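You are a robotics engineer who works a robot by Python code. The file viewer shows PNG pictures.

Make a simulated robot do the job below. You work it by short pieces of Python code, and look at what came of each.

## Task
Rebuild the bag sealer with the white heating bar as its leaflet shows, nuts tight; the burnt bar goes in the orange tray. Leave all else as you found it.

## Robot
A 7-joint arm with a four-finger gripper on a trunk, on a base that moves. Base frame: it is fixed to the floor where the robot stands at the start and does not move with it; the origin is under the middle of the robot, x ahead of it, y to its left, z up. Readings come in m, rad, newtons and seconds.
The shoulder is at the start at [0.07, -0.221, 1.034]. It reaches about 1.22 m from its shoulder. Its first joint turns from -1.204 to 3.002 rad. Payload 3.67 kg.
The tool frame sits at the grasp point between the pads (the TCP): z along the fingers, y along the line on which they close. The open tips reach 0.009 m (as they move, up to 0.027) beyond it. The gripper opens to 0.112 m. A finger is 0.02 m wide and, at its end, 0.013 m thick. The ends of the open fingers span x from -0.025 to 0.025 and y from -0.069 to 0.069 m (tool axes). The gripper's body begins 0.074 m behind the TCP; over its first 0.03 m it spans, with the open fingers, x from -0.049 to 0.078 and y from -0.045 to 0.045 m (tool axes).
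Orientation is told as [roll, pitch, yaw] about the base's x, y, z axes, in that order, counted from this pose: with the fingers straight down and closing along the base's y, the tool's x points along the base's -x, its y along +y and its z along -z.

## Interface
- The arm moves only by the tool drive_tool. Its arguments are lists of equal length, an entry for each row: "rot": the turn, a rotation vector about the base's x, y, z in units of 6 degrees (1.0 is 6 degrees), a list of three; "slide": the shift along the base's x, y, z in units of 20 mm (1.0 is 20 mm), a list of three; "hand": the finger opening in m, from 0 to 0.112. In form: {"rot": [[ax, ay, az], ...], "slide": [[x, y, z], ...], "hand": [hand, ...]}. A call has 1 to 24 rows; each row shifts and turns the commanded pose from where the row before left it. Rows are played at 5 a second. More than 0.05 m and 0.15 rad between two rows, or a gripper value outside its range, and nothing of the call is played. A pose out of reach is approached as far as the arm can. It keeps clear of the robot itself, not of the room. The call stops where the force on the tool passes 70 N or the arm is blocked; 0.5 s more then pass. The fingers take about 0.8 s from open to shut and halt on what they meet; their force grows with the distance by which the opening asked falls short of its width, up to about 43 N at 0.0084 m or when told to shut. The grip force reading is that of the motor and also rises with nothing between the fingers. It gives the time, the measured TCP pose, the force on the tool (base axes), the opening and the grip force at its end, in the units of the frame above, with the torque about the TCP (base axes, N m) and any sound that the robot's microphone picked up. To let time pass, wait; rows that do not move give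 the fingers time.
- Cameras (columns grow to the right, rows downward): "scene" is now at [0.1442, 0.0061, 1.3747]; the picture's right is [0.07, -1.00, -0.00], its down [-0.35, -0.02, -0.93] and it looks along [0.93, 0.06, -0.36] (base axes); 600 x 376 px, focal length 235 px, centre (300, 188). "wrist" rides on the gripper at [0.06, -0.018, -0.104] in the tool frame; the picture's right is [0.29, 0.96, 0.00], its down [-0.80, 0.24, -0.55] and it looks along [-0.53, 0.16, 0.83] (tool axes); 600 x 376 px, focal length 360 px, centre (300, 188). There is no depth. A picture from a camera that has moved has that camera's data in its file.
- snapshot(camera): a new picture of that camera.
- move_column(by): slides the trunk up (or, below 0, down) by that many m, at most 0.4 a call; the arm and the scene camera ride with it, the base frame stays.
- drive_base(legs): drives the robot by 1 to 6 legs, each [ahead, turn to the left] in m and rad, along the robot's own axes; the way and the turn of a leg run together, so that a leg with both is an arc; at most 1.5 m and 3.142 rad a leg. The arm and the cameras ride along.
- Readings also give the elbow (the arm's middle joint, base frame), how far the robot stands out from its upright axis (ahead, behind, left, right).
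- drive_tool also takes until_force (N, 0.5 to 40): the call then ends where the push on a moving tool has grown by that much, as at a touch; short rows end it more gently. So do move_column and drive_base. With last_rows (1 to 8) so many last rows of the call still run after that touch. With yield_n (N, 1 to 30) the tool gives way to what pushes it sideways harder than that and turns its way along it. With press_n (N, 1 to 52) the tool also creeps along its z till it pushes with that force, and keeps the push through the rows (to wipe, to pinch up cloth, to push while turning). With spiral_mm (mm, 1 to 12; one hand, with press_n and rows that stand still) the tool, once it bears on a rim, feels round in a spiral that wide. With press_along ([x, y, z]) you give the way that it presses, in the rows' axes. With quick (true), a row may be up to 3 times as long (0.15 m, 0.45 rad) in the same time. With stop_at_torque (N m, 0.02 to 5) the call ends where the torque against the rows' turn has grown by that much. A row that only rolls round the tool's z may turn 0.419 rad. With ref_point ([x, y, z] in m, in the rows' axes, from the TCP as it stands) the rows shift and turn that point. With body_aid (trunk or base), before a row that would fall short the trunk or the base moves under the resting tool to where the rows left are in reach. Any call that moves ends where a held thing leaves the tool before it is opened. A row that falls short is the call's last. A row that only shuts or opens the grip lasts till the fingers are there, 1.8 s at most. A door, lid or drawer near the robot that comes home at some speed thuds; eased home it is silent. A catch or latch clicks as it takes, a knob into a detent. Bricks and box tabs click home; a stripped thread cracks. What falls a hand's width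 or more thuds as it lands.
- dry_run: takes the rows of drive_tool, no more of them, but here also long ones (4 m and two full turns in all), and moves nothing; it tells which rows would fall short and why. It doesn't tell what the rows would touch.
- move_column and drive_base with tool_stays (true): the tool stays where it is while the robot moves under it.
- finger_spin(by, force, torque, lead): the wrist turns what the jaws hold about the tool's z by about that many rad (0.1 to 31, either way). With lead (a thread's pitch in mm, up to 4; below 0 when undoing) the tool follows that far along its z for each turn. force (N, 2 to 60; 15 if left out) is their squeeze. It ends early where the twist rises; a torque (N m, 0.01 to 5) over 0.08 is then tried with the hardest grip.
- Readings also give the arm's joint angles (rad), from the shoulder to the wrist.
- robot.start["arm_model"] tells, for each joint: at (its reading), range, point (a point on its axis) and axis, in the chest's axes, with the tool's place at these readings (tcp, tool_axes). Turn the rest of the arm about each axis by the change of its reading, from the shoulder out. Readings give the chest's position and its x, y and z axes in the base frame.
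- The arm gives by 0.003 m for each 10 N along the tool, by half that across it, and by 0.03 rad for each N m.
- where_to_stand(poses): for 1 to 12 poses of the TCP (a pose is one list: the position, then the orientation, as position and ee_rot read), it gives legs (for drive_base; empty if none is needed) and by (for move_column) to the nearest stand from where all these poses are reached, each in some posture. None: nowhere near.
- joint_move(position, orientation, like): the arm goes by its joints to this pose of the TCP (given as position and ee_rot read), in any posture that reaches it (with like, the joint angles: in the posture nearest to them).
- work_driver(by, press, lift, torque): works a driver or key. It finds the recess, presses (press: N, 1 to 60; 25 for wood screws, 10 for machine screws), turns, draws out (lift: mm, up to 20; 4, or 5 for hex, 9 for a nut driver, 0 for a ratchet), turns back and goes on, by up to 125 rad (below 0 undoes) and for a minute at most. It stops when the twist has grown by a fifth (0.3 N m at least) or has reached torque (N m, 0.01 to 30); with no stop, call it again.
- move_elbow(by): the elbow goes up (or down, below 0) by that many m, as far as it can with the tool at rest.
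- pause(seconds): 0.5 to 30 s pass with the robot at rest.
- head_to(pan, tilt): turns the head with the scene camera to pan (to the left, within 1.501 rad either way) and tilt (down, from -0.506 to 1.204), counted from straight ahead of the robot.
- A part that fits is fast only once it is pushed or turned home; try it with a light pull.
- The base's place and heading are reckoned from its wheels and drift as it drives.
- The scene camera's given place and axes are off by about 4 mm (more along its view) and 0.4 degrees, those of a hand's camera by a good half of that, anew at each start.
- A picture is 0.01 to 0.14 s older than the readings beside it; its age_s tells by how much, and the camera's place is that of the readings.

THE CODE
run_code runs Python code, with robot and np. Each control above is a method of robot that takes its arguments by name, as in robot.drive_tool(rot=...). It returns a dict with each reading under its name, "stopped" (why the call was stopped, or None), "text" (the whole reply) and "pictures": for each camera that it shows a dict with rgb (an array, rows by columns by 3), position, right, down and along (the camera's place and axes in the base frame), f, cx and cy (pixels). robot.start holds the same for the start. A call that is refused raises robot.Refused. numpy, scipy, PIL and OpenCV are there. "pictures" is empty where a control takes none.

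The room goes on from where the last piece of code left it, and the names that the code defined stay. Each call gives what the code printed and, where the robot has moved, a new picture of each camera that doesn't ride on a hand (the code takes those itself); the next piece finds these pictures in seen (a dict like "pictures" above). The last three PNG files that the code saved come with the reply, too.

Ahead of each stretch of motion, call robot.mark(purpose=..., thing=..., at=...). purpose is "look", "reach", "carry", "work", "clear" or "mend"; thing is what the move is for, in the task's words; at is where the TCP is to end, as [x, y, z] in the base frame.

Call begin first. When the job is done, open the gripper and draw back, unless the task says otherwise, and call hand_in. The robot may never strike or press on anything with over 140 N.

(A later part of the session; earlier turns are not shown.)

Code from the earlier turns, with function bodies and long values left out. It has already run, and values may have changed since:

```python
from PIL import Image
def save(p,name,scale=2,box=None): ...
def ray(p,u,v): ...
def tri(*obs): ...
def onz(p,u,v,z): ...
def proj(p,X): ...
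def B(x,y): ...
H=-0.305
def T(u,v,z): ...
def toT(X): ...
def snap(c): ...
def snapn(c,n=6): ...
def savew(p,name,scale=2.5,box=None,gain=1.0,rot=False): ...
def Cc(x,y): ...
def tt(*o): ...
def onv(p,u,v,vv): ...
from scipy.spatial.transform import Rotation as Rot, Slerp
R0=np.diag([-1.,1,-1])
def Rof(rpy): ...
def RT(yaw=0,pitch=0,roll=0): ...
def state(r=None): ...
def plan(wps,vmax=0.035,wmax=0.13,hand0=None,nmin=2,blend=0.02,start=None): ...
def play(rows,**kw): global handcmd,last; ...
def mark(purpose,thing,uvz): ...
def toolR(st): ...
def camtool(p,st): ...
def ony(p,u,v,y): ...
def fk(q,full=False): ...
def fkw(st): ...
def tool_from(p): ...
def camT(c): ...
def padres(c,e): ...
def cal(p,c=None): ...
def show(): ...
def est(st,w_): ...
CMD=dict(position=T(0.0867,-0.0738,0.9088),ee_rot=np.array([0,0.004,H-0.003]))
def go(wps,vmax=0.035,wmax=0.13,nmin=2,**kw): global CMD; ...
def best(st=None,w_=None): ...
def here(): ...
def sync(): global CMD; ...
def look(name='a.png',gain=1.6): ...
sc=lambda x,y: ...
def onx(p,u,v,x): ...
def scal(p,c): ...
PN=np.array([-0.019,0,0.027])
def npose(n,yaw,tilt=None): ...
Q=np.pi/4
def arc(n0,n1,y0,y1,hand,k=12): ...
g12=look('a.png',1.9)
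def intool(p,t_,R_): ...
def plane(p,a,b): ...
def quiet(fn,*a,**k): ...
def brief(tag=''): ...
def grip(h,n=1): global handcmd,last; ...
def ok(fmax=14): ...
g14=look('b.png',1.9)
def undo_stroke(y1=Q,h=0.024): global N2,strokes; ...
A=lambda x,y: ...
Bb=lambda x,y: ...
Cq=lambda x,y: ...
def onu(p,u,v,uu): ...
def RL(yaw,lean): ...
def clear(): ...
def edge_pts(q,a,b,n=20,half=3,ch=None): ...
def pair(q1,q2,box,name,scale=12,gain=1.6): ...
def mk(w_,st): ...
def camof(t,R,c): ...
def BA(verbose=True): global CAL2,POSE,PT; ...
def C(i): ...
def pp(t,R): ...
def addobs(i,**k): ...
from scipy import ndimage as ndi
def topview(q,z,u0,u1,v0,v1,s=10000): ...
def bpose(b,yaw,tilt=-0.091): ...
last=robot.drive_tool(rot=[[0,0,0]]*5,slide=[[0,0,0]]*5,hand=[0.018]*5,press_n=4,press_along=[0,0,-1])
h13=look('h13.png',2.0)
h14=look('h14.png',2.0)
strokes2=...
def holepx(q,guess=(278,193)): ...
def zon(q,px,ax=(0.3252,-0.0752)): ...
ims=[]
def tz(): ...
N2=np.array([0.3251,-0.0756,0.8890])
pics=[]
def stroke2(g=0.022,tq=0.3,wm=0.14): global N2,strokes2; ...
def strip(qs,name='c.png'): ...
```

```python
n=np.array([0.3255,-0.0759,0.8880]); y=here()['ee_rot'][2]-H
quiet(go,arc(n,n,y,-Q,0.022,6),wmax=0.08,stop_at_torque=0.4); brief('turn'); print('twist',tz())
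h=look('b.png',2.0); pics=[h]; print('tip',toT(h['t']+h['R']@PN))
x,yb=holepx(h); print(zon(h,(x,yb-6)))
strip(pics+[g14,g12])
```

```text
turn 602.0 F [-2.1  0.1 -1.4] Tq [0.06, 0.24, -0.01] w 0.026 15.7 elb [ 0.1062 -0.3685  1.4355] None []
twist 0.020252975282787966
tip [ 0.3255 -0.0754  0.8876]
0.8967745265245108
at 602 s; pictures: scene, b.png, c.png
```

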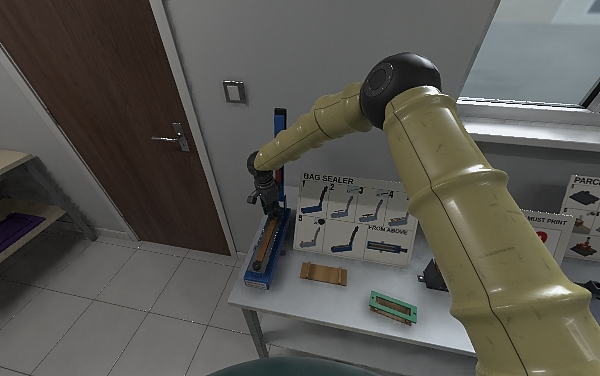

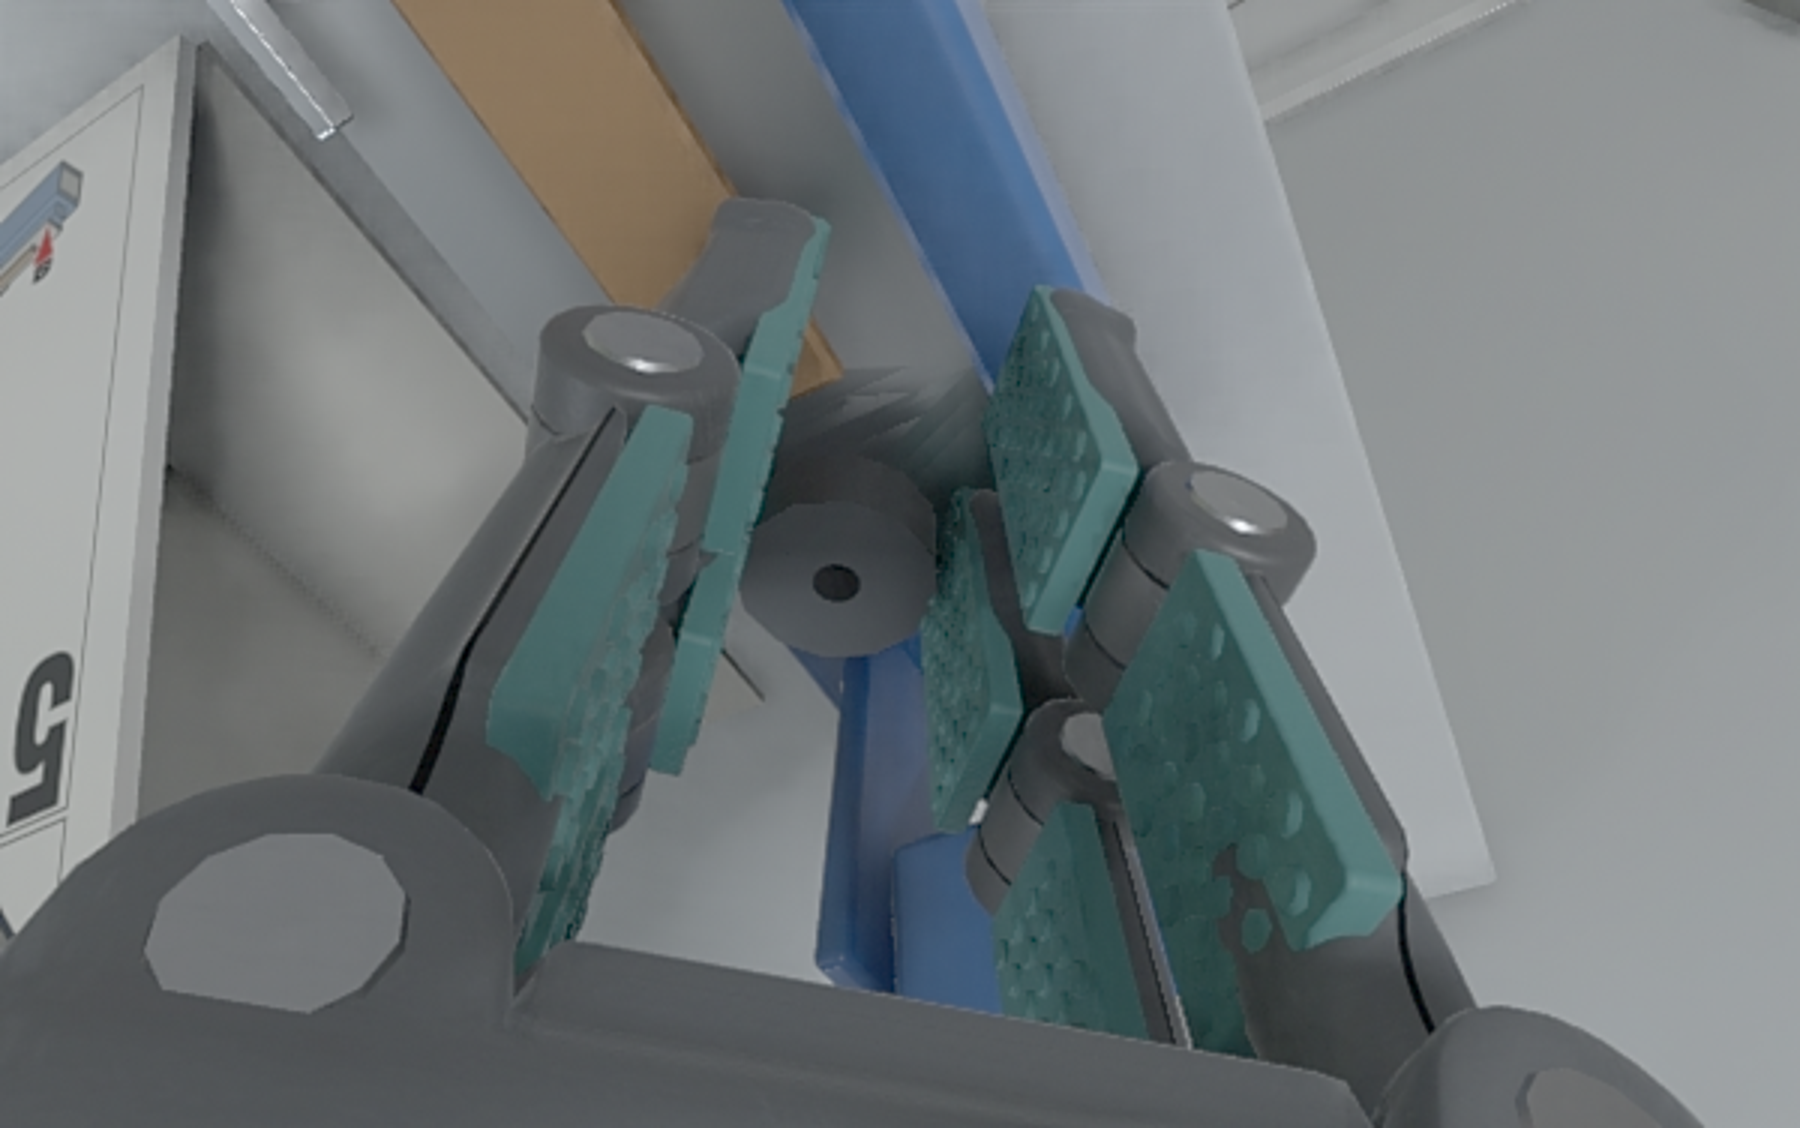

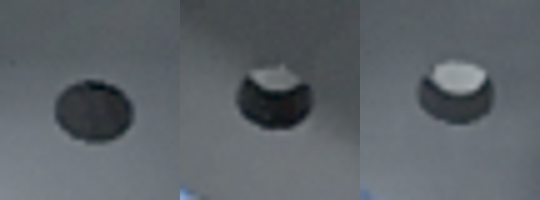

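```python
N2=np.array([0.3254,-0.0759,0.8895]); pics=[]
for i in range(5):
    if not stroke2(0.022,0.6): break
for h in pics:
    x,yb=holepx(h); print(round(zon(h,(x,yb-6)),4))
strip(pics+[g14,g12]); savew(pics[-1],'b.png',3,None,2.0)
```

```text
grip 606.6 F [-2.2  3.   0. ] Tq [0.04, 0.03, 0.05] w 0.0259 16.8 elb [ 0.144  -0.4847  1.392 ] None []
turn 610.2 F [1.4 1.  0.7] Tq [0.06, -0.03, 0.04] w 0.0259 16.5 elb [ 0.1038 -0.3677  1.4367] None []
    6 tip [ 0.3237 -0.0747  0.8882] twist 0.003 yaw -0.782
grip 615.2 F [-2.   0.3 -0.5] Tq [0.0, -0.02, 0.05] w 0.0258 16.5 elb [ 0.1437 -0.4826  1.395 ] None []
turn 618.4 F [ 0.9 -2.3  0.4] Tq [0.02, 0.0, 0.05] w 0.0258 16.9 elb [ 0.1042 -0.3627  1.4372] None []
    7 tip [ 0.3261 -0.0756  0.8899] twist 0.069 yaw -0.781
grip 623.1 F [-0.1 -0.9  0. ] Tq [-0.02, -0.01, -0.01] w 0.0261 17.3 elb [ 0.1415 -0.482   1.3957] None []
turn 626.3 F [-2.  -1.8  1. ] Tq [0.08, 0.19, 0.05] w 0.0261 16.9 elb [ 0.1071 -0.3675  1.4372] None []
    8 tip [ 0.3252 -0.0742  0.8879] twist 0.105 yaw -0.783
grip 630.6 F [-0.9  1.1  0.5] Tq [0.03, 0.04, -0.01] w 0.0257 17.7 elb [ 0.1423 -0.4822  1.3941] None []
turn 633.9 F [-4.3  0.1 -0.2] Tq [0.05, 0.03, 0.08] w 0.0257 16.8 elb [ 0.1041 -0.3736  1.4358] None []
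    9 tip [ 0.3246 -0.076   0.8889] twist 0.139 yaw -0.788
grip 638.6 F [-2.   1.9 -0.1] Tq [0.0, 0.08, 0.04] w 0.0262 16.9 elb [ 0.1437 -0.4837  1.3928] None []
turn 641.7 F [-3.5  0.4  0.2] Tq [0.12, 0.04, 0.1] w 0.0262 16.6 elb [ 0.1104 -0.3763  1.4374] None []
    10 tip [ 0.3256 -0.0753  0.8892] twist 0.146 yaw -0.782
0.8946
0.8972
0.8955
0.8952
0.8958
at 642 s; pictures: scene, c.png, b.png
```

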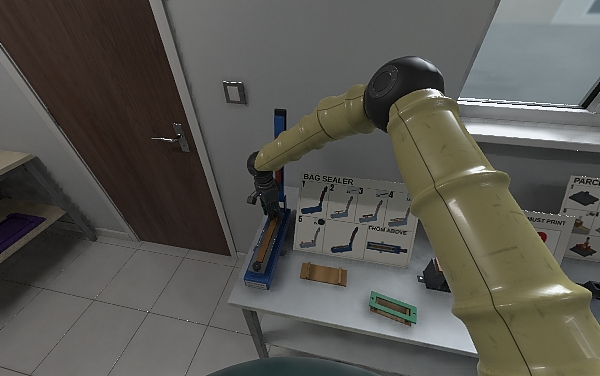

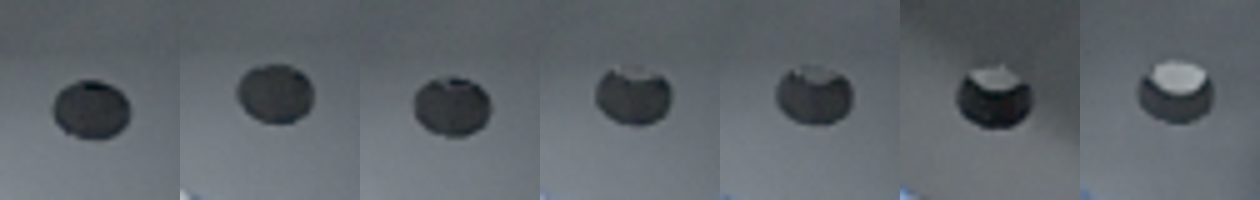

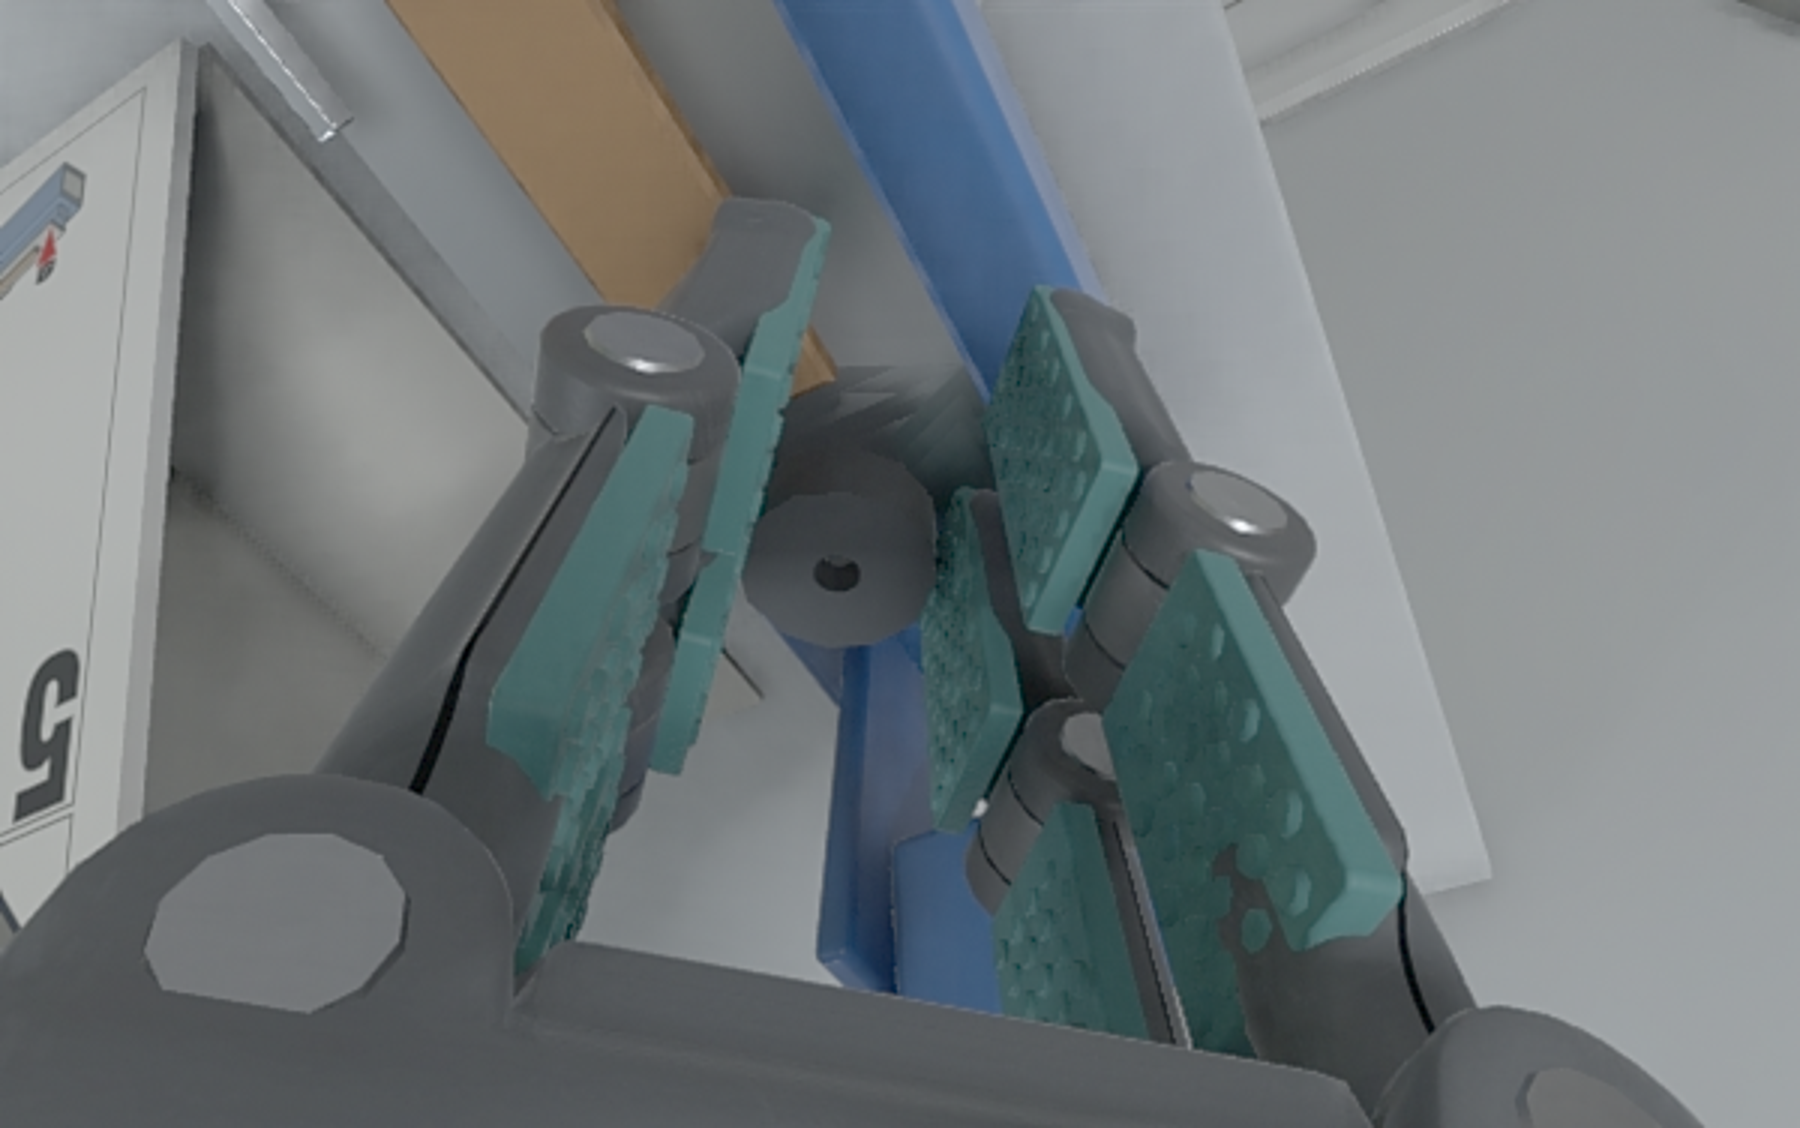

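```python
N2=np.array([0.3250,-0.0758,0.8883]); pics=[]
for i in range(5):
    if not stroke2(0.022,0.5) or tz()>0.28: break
for h in pics:
    x,yb=holepx(h); print(round(zon(h,(x,yb-6)),4))
strip(pics+[g14,g12]); savew(pics[-1],'b.png',3,None,2.0)
```

```text
grip 646.2 F [-0.5 -0.5  1.3] Tq [-0.07, -0.07, 0.04] w 0.0261 17.7 elb [ 0.1437 -0.4849  1.3912] None []
turn 649.3 F [-0.7 -3.  -0.4] Tq [0.01, 0.0, 0.13] w 0.0261 16.8 elb [ 0.1081 -0.3733  1.4307] None []
    11 tip [ 0.3244 -0.075   0.8892] twist 0.188 yaw -0.781
grip 653.8 F [-0.1  0.1  1.2] Tq [0.08, -0.01, -0.03] w 0.026 16.8 elb [ 0.1446 -0.4874  1.3891] None []
turn 656.9 F [ 0.6 -1.5  1. ] Tq [0.03, 0.02, 0.13] w 0.026 16.5 elb [ 0.1064 -0.3759  1.4336] None []
    12 tip [ 0.3255 -0.0752  0.8899] twist 0.143 yaw -0.78
grip 661.2 F [-0.6  0.5 -0.1] Tq [0.0, 0.01, 0.02] w 0.026 17.4 elb [ 0.1433 -0.4867  1.3916] None []
turn 664.3 F [-2.  -0.1 -0.4] Tq [0.05, -0.05, 0.13] w 0.026 17.2 elb [ 0.1081 -0.3735  1.4325] None []
    13 tip [ 0.3255 -0.075   0.8887] twist 0.161 yaw -0.778
grip 668.5 F [ 1.2 -0.1  0.2] Tq [-0.05, 0.0, 0.03] w 0.0259 17.1 elb [ 0.1463 -0.4923  1.3891] None []
turn 671.6 F [-1.1  0.3  0.6] Tq [0.04, -0.04, 0.18] w 0.0265 17.1 elb [ 0.1096 -0.3779  1.4284] None []
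    14 tip [ 0.3246 -0.0749  0.8895] twist 0.194 yaw -0.778
grip 675.8 F [-0.5  0.3  0.8] Tq [-0.05, -0.02, 0.06] w 0.0262 17.3 elb [ 0.1446 -0.4877  1.3886] None []
turn 678.9 F [ 0.7 -0.6  0.5] Tq [-0.06, 0.01, 0.18] w 0.0262 17.5 elb [ 0.1103 -0.3779  1.4292] None []
    15 tip [ 0.3249 -0.0748  0.8906] twist 0.178 yaw -0.776
0.8951
0.8951
0.8944
0.8936
0.8928
at 679 s; pictures: scene, c.png, b.png
```

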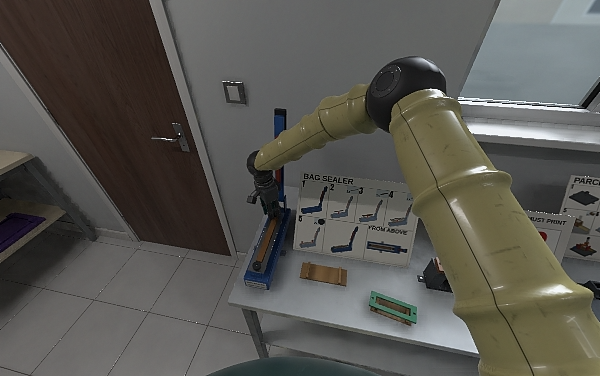

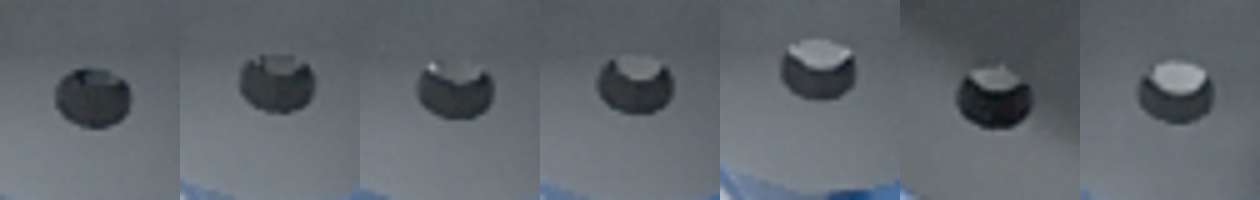

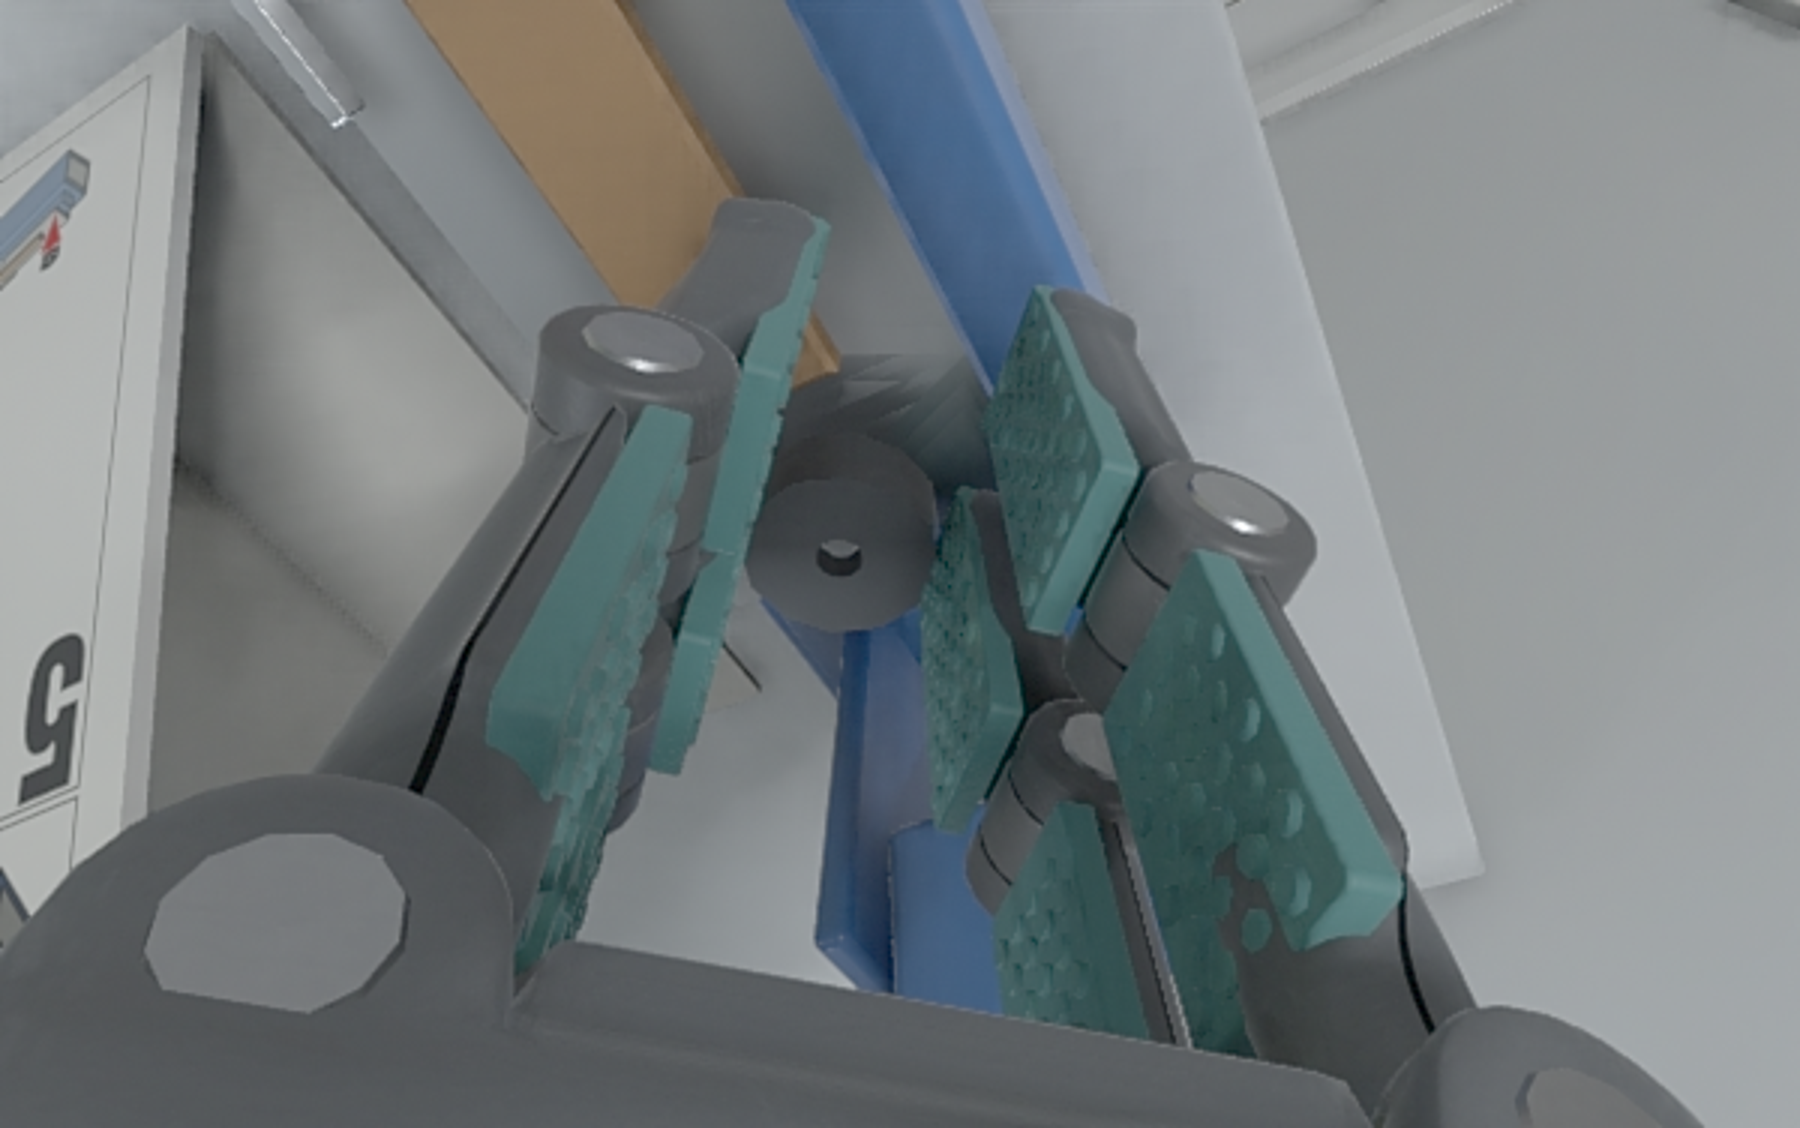

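```python
for k in ('g1','g2','g12','g13','g14','g15'):
    st=globals()[k]['st']; r=np.array(st['position'])-(T(0.3252,-0.0752,0.89) if k not in('g1','g2') else T(0.0852,-0.0745,0.89))
    print(k,st['force'],st['ft_torque'],st['grip_width'],st['gripper_force'],round(st['ft_torque'][2]+np.cross(r,st['force'])[2],3))
ims=[topview(q,0.876,0.23,0.35,-0.115,-0.03,7000) for q in (g12,pics[-1],h14)]
o=np.concatenate(ims,1)
for k in range(3):
    for v in (-0.102,-0.086,-0.064,-0.048):
        o[::2,k*ims[0].shape[1]+int((-0.03-v)*7000)]=[255,0,0]
Image.fromarray(o).save('tv.png')
s=snapn('scene'); savew(s,'s.png',8,(225,170,325,300),1.6)
```

```text
g1 [0.7, 3.2, 0.2] [0.07, -0.03, -0.04] 0.0244 8.1 -0.036
g2 [0.8, -0.4, 0.0] [0.01, -0.01, 0.01] 0.0554 0.1 0.009
g12 [3.0, 0.6, -0.4] [0.05, -0.03, 0.05] 0.0281 41.3 -0.012
g13 [5.5, 2.0, 2.4] [0.1, 0.23, -0.16] 0.0281 40.9 -0.21
g14 [-4.3, -0.7, 0.1] [0.0, 0.03, -0.04] 0.0281 16.5 -0.074
g15 [-0.8, 2.7, 3.0] [0.05, -0.01, 0.01] 0.0278 34.2 -0.039
at 679 s; pictures: tv.png, s.png
```

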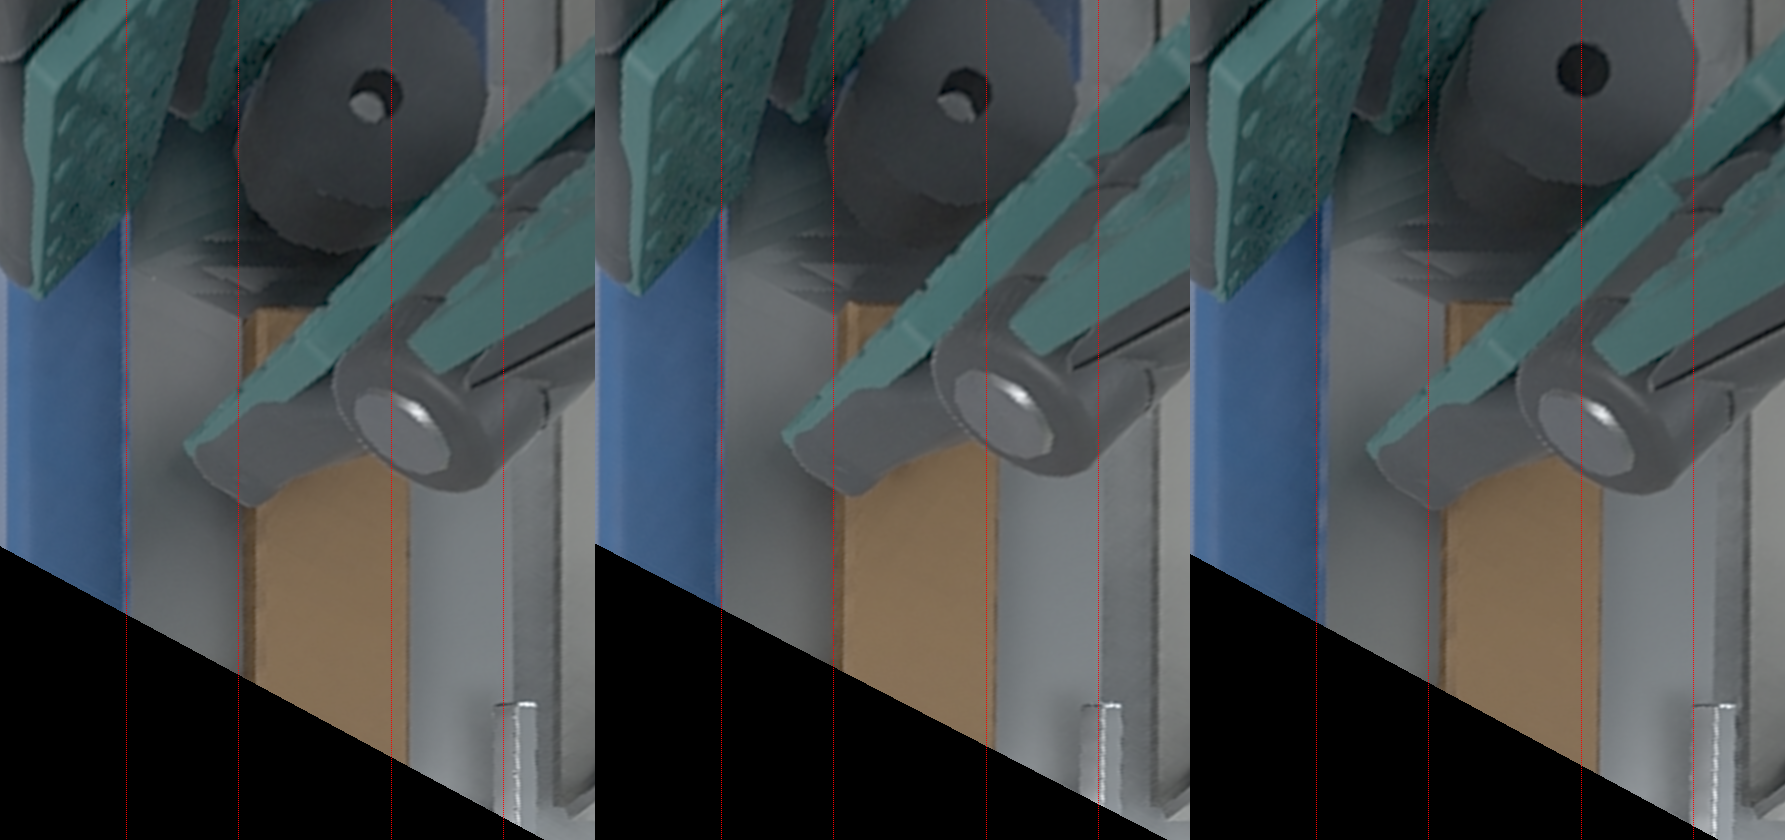

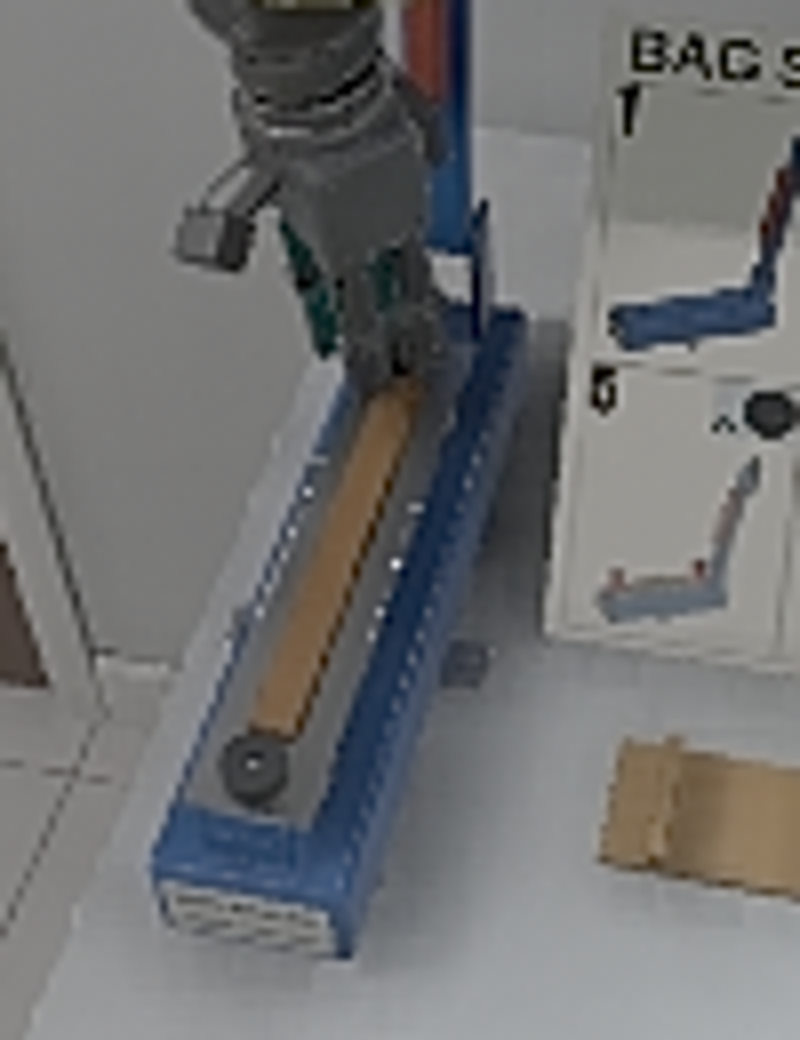

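```python
sync(); N2=np.array([0.3251,-0.0750,0.8879]); pics=[]
for i in range(4):
    if not stroke2(0.017,0.55,0.10) or tz()>0.4: break
strip(pics+[g14,g12]); savew(pics[-1],'b.png',3,None,2.0)
```

```text
grip 683.6 F [ 0.   0.9 -0.5] Tq [0.0, 0.02, 0.13] w 0.0264 37.8 elb [ 0.1473 -0.4878  1.3825] None []
turn 686.4 F [-0.1  0.3  3. ] Tq [0.06, 0.07, -0.04] w 0.0264 36.9 elb [ 0.127  -0.4214  1.4204] stopped in row 12: the torque grew by the amount asked; the commanded pose is now the measured one []
    16 tip [ 0.325  -0.0759  0.8877] twist -0.046 yaw -0.123
at 686 s; pictures: scene, c.png, b.png
```

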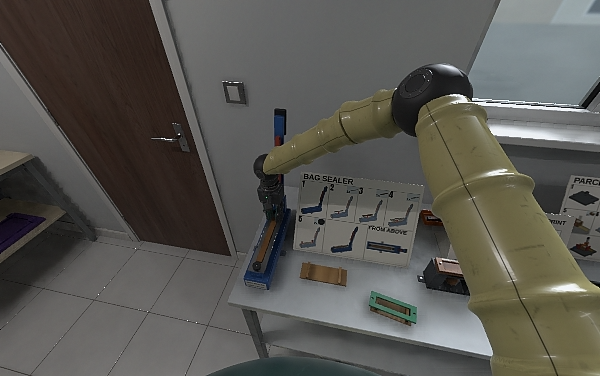

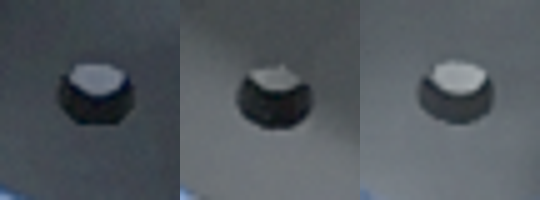

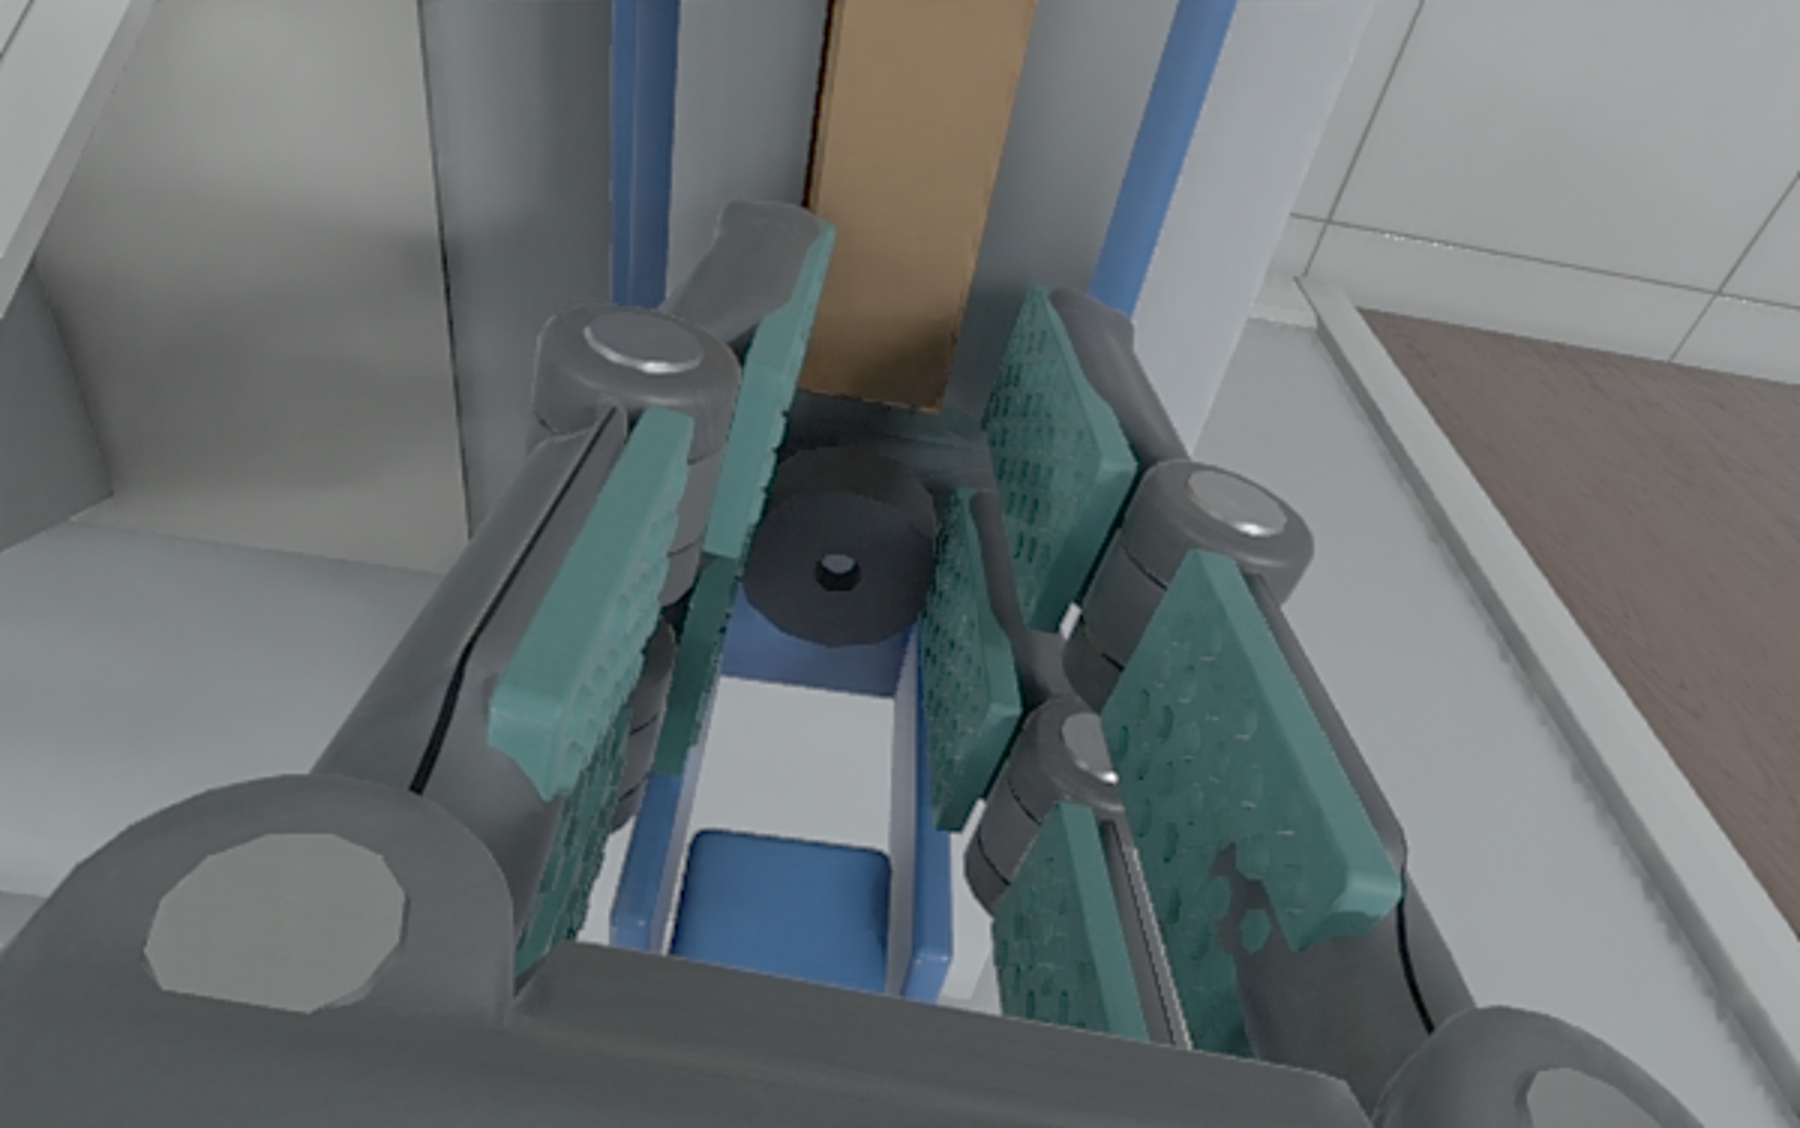

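```python
def nudge2(dy,g=0.017,**kw):
    st=CMD; R=Rof(st['ee_rot']); n=toT(np.array(st['position'])+R.as_matrix()@R0@PN); y=st['ee_rot'][2]-H
    ax=T(0.3251,-0.0753,0)
    wps=[]
    k=max(2,int(abs(dy)/0.1)+1)
    for s in np.linspace(0,1,k+1)[1:]:
        Z=Rot.from_rotvec([0,0,dy*s]); wps.append((tuple(toT(ax+Z.apply(np.array(st['position'])-ax))),Z*R,g))
    quiet(go,wps,**kw); brief('nudge'); print('   twist',round(tz(),3),'yaw',round(last['ee_rot'][2]-H,3))
nudge2(-0.06,wmax=0.02)
h=look('b.png',2.0)
```

```text
nudge 688.0 F [ 0.8 -0.5  0.8] Tq [0.07, 0.21, 0.16] w 0.0261 36.7 elb [ 0.1234 -0.4183  1.4234] None []
   twist 0.167 yaw -0.172
at 688 s; pictures: scene, b.png
```

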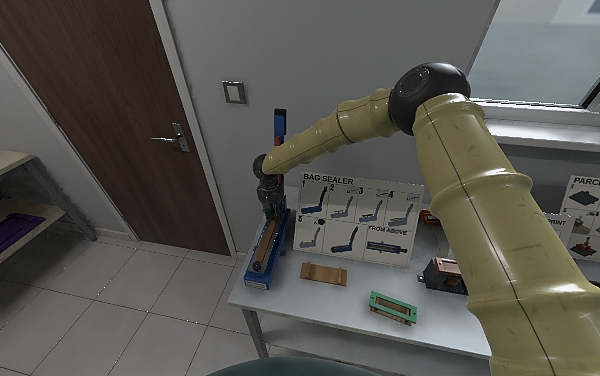

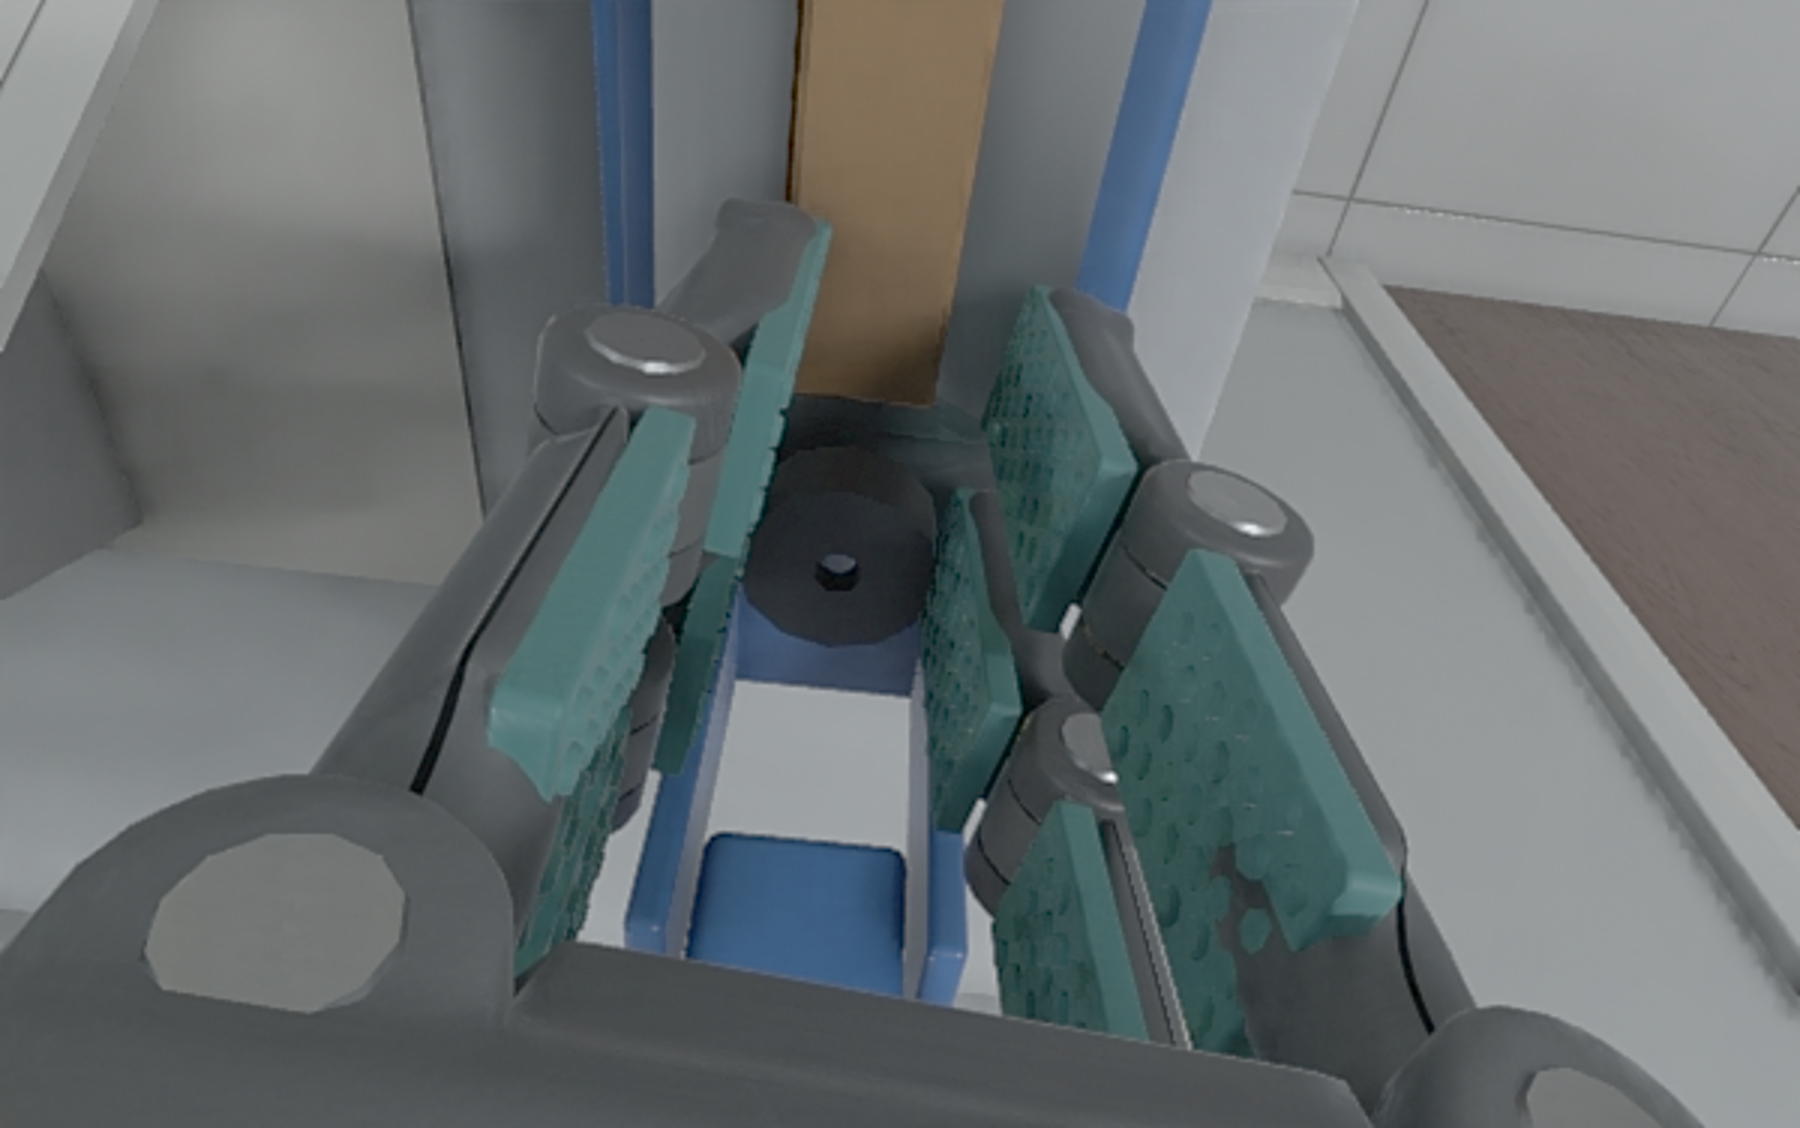

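```python
nudge2(-0.60,wmax=0.06,stop_at_torque=0.6)
h=look('b.png',2.0); pics=[h]; print('tip',toT(h['t']+h['R']@PN)); strip(pics+[g14,g12])
```

```text
nudge 691.0 F [-0.8  0.8 -0.2] Tq [0.03, 0.03, 0.67] w 0.0265 37.1 elb [ 0.1099 -0.3792  1.4345] None []
   twist 0.668 yaw -0.76
tip [ 0.3248 -0.076   0.8878]
at 691 s; pictures: scene, b.png, c.png
```

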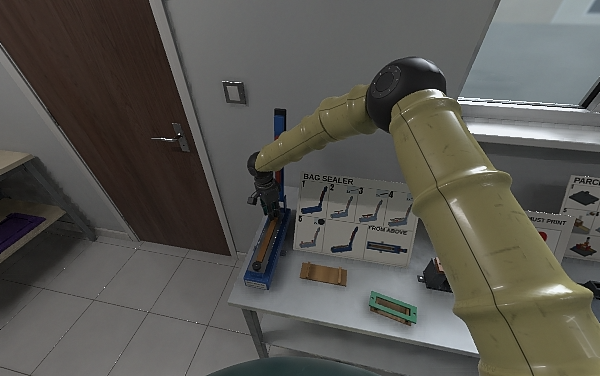

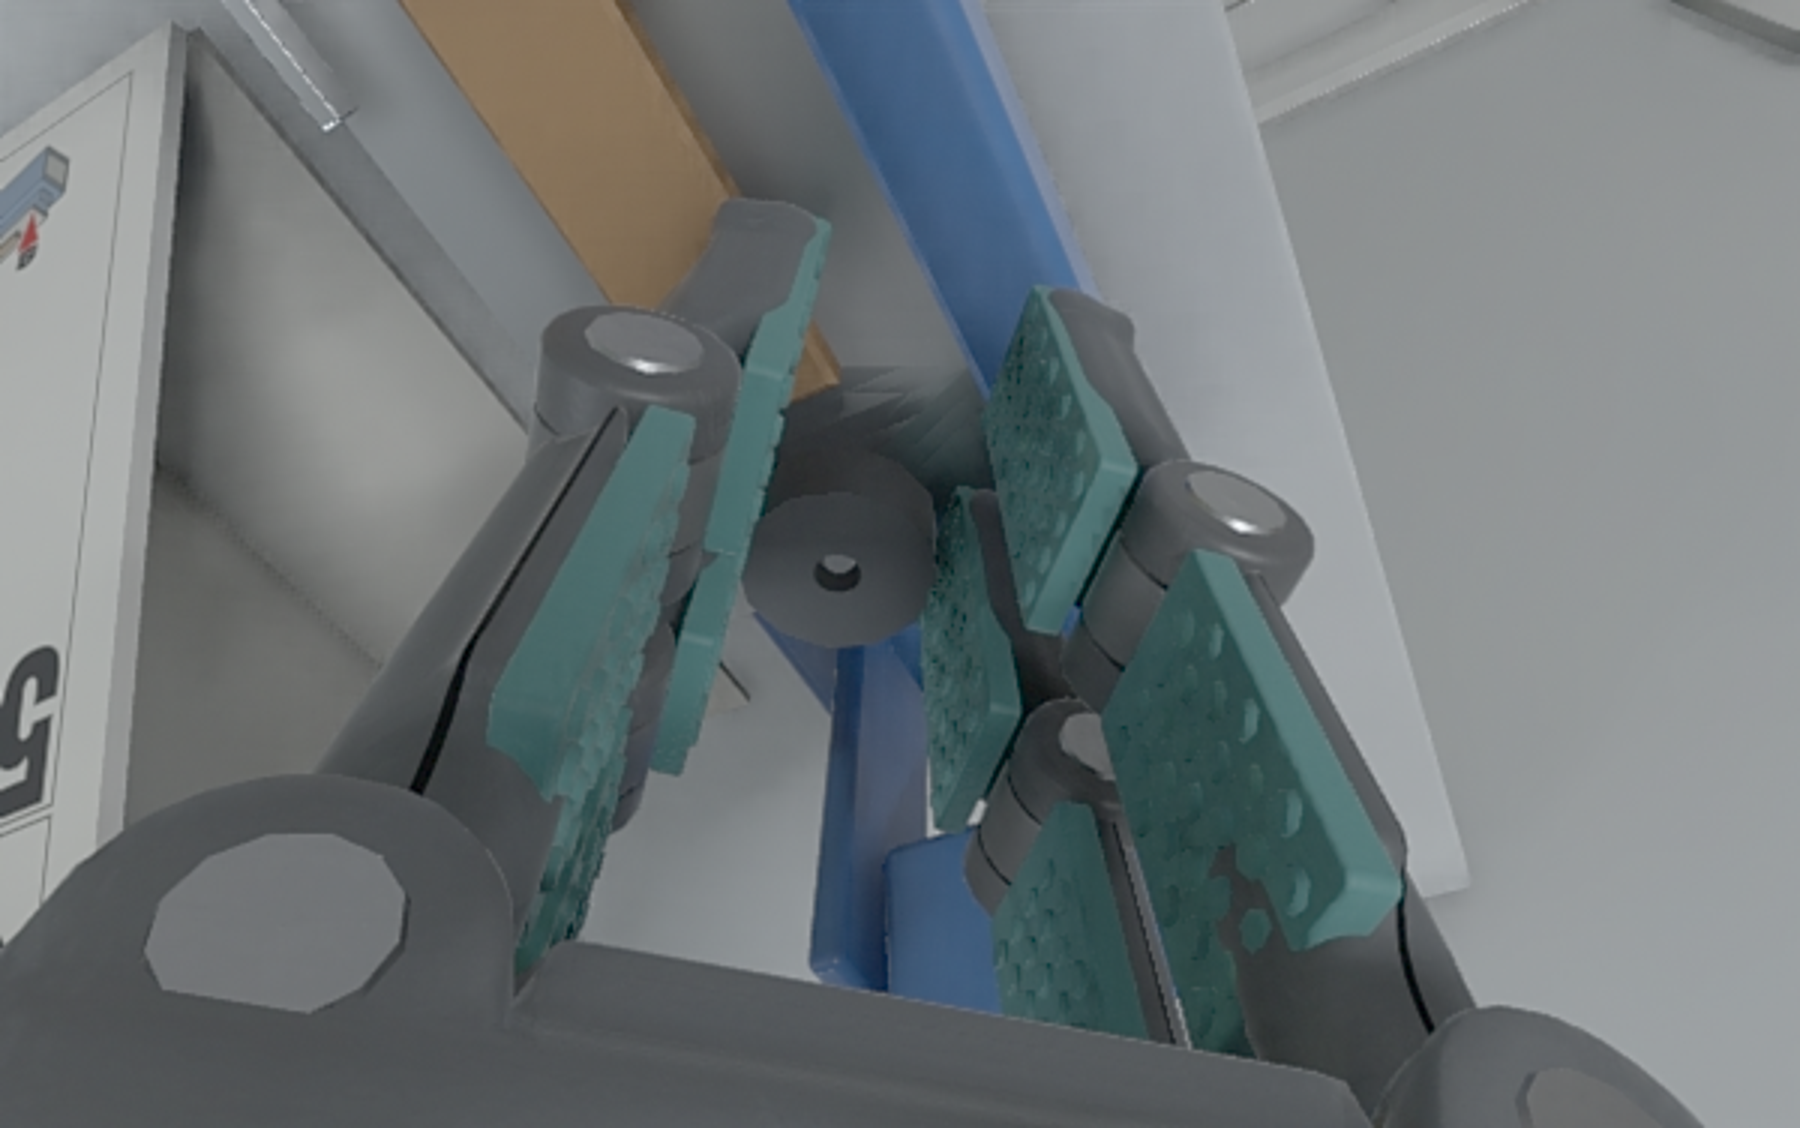

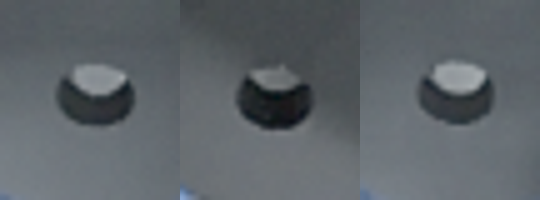

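```python
hA=h
nudge2(-0.06,wmax=0.02,stop_at_torque=0.3)
hB=look(None); pair(hA,hB,(235,140,325,225),'p.png',10,2.4)
```

```text
nudge 692.3 F [-1.2 -0.6  1.6] Tq [-0.1, 0.03, 0.63] w 0.0267 38.5 elb [ 0.1106 -0.3743  1.4287] None []
   twist 0.655 yaw -0.82
at 692 s; pictures: scene, p.png
```

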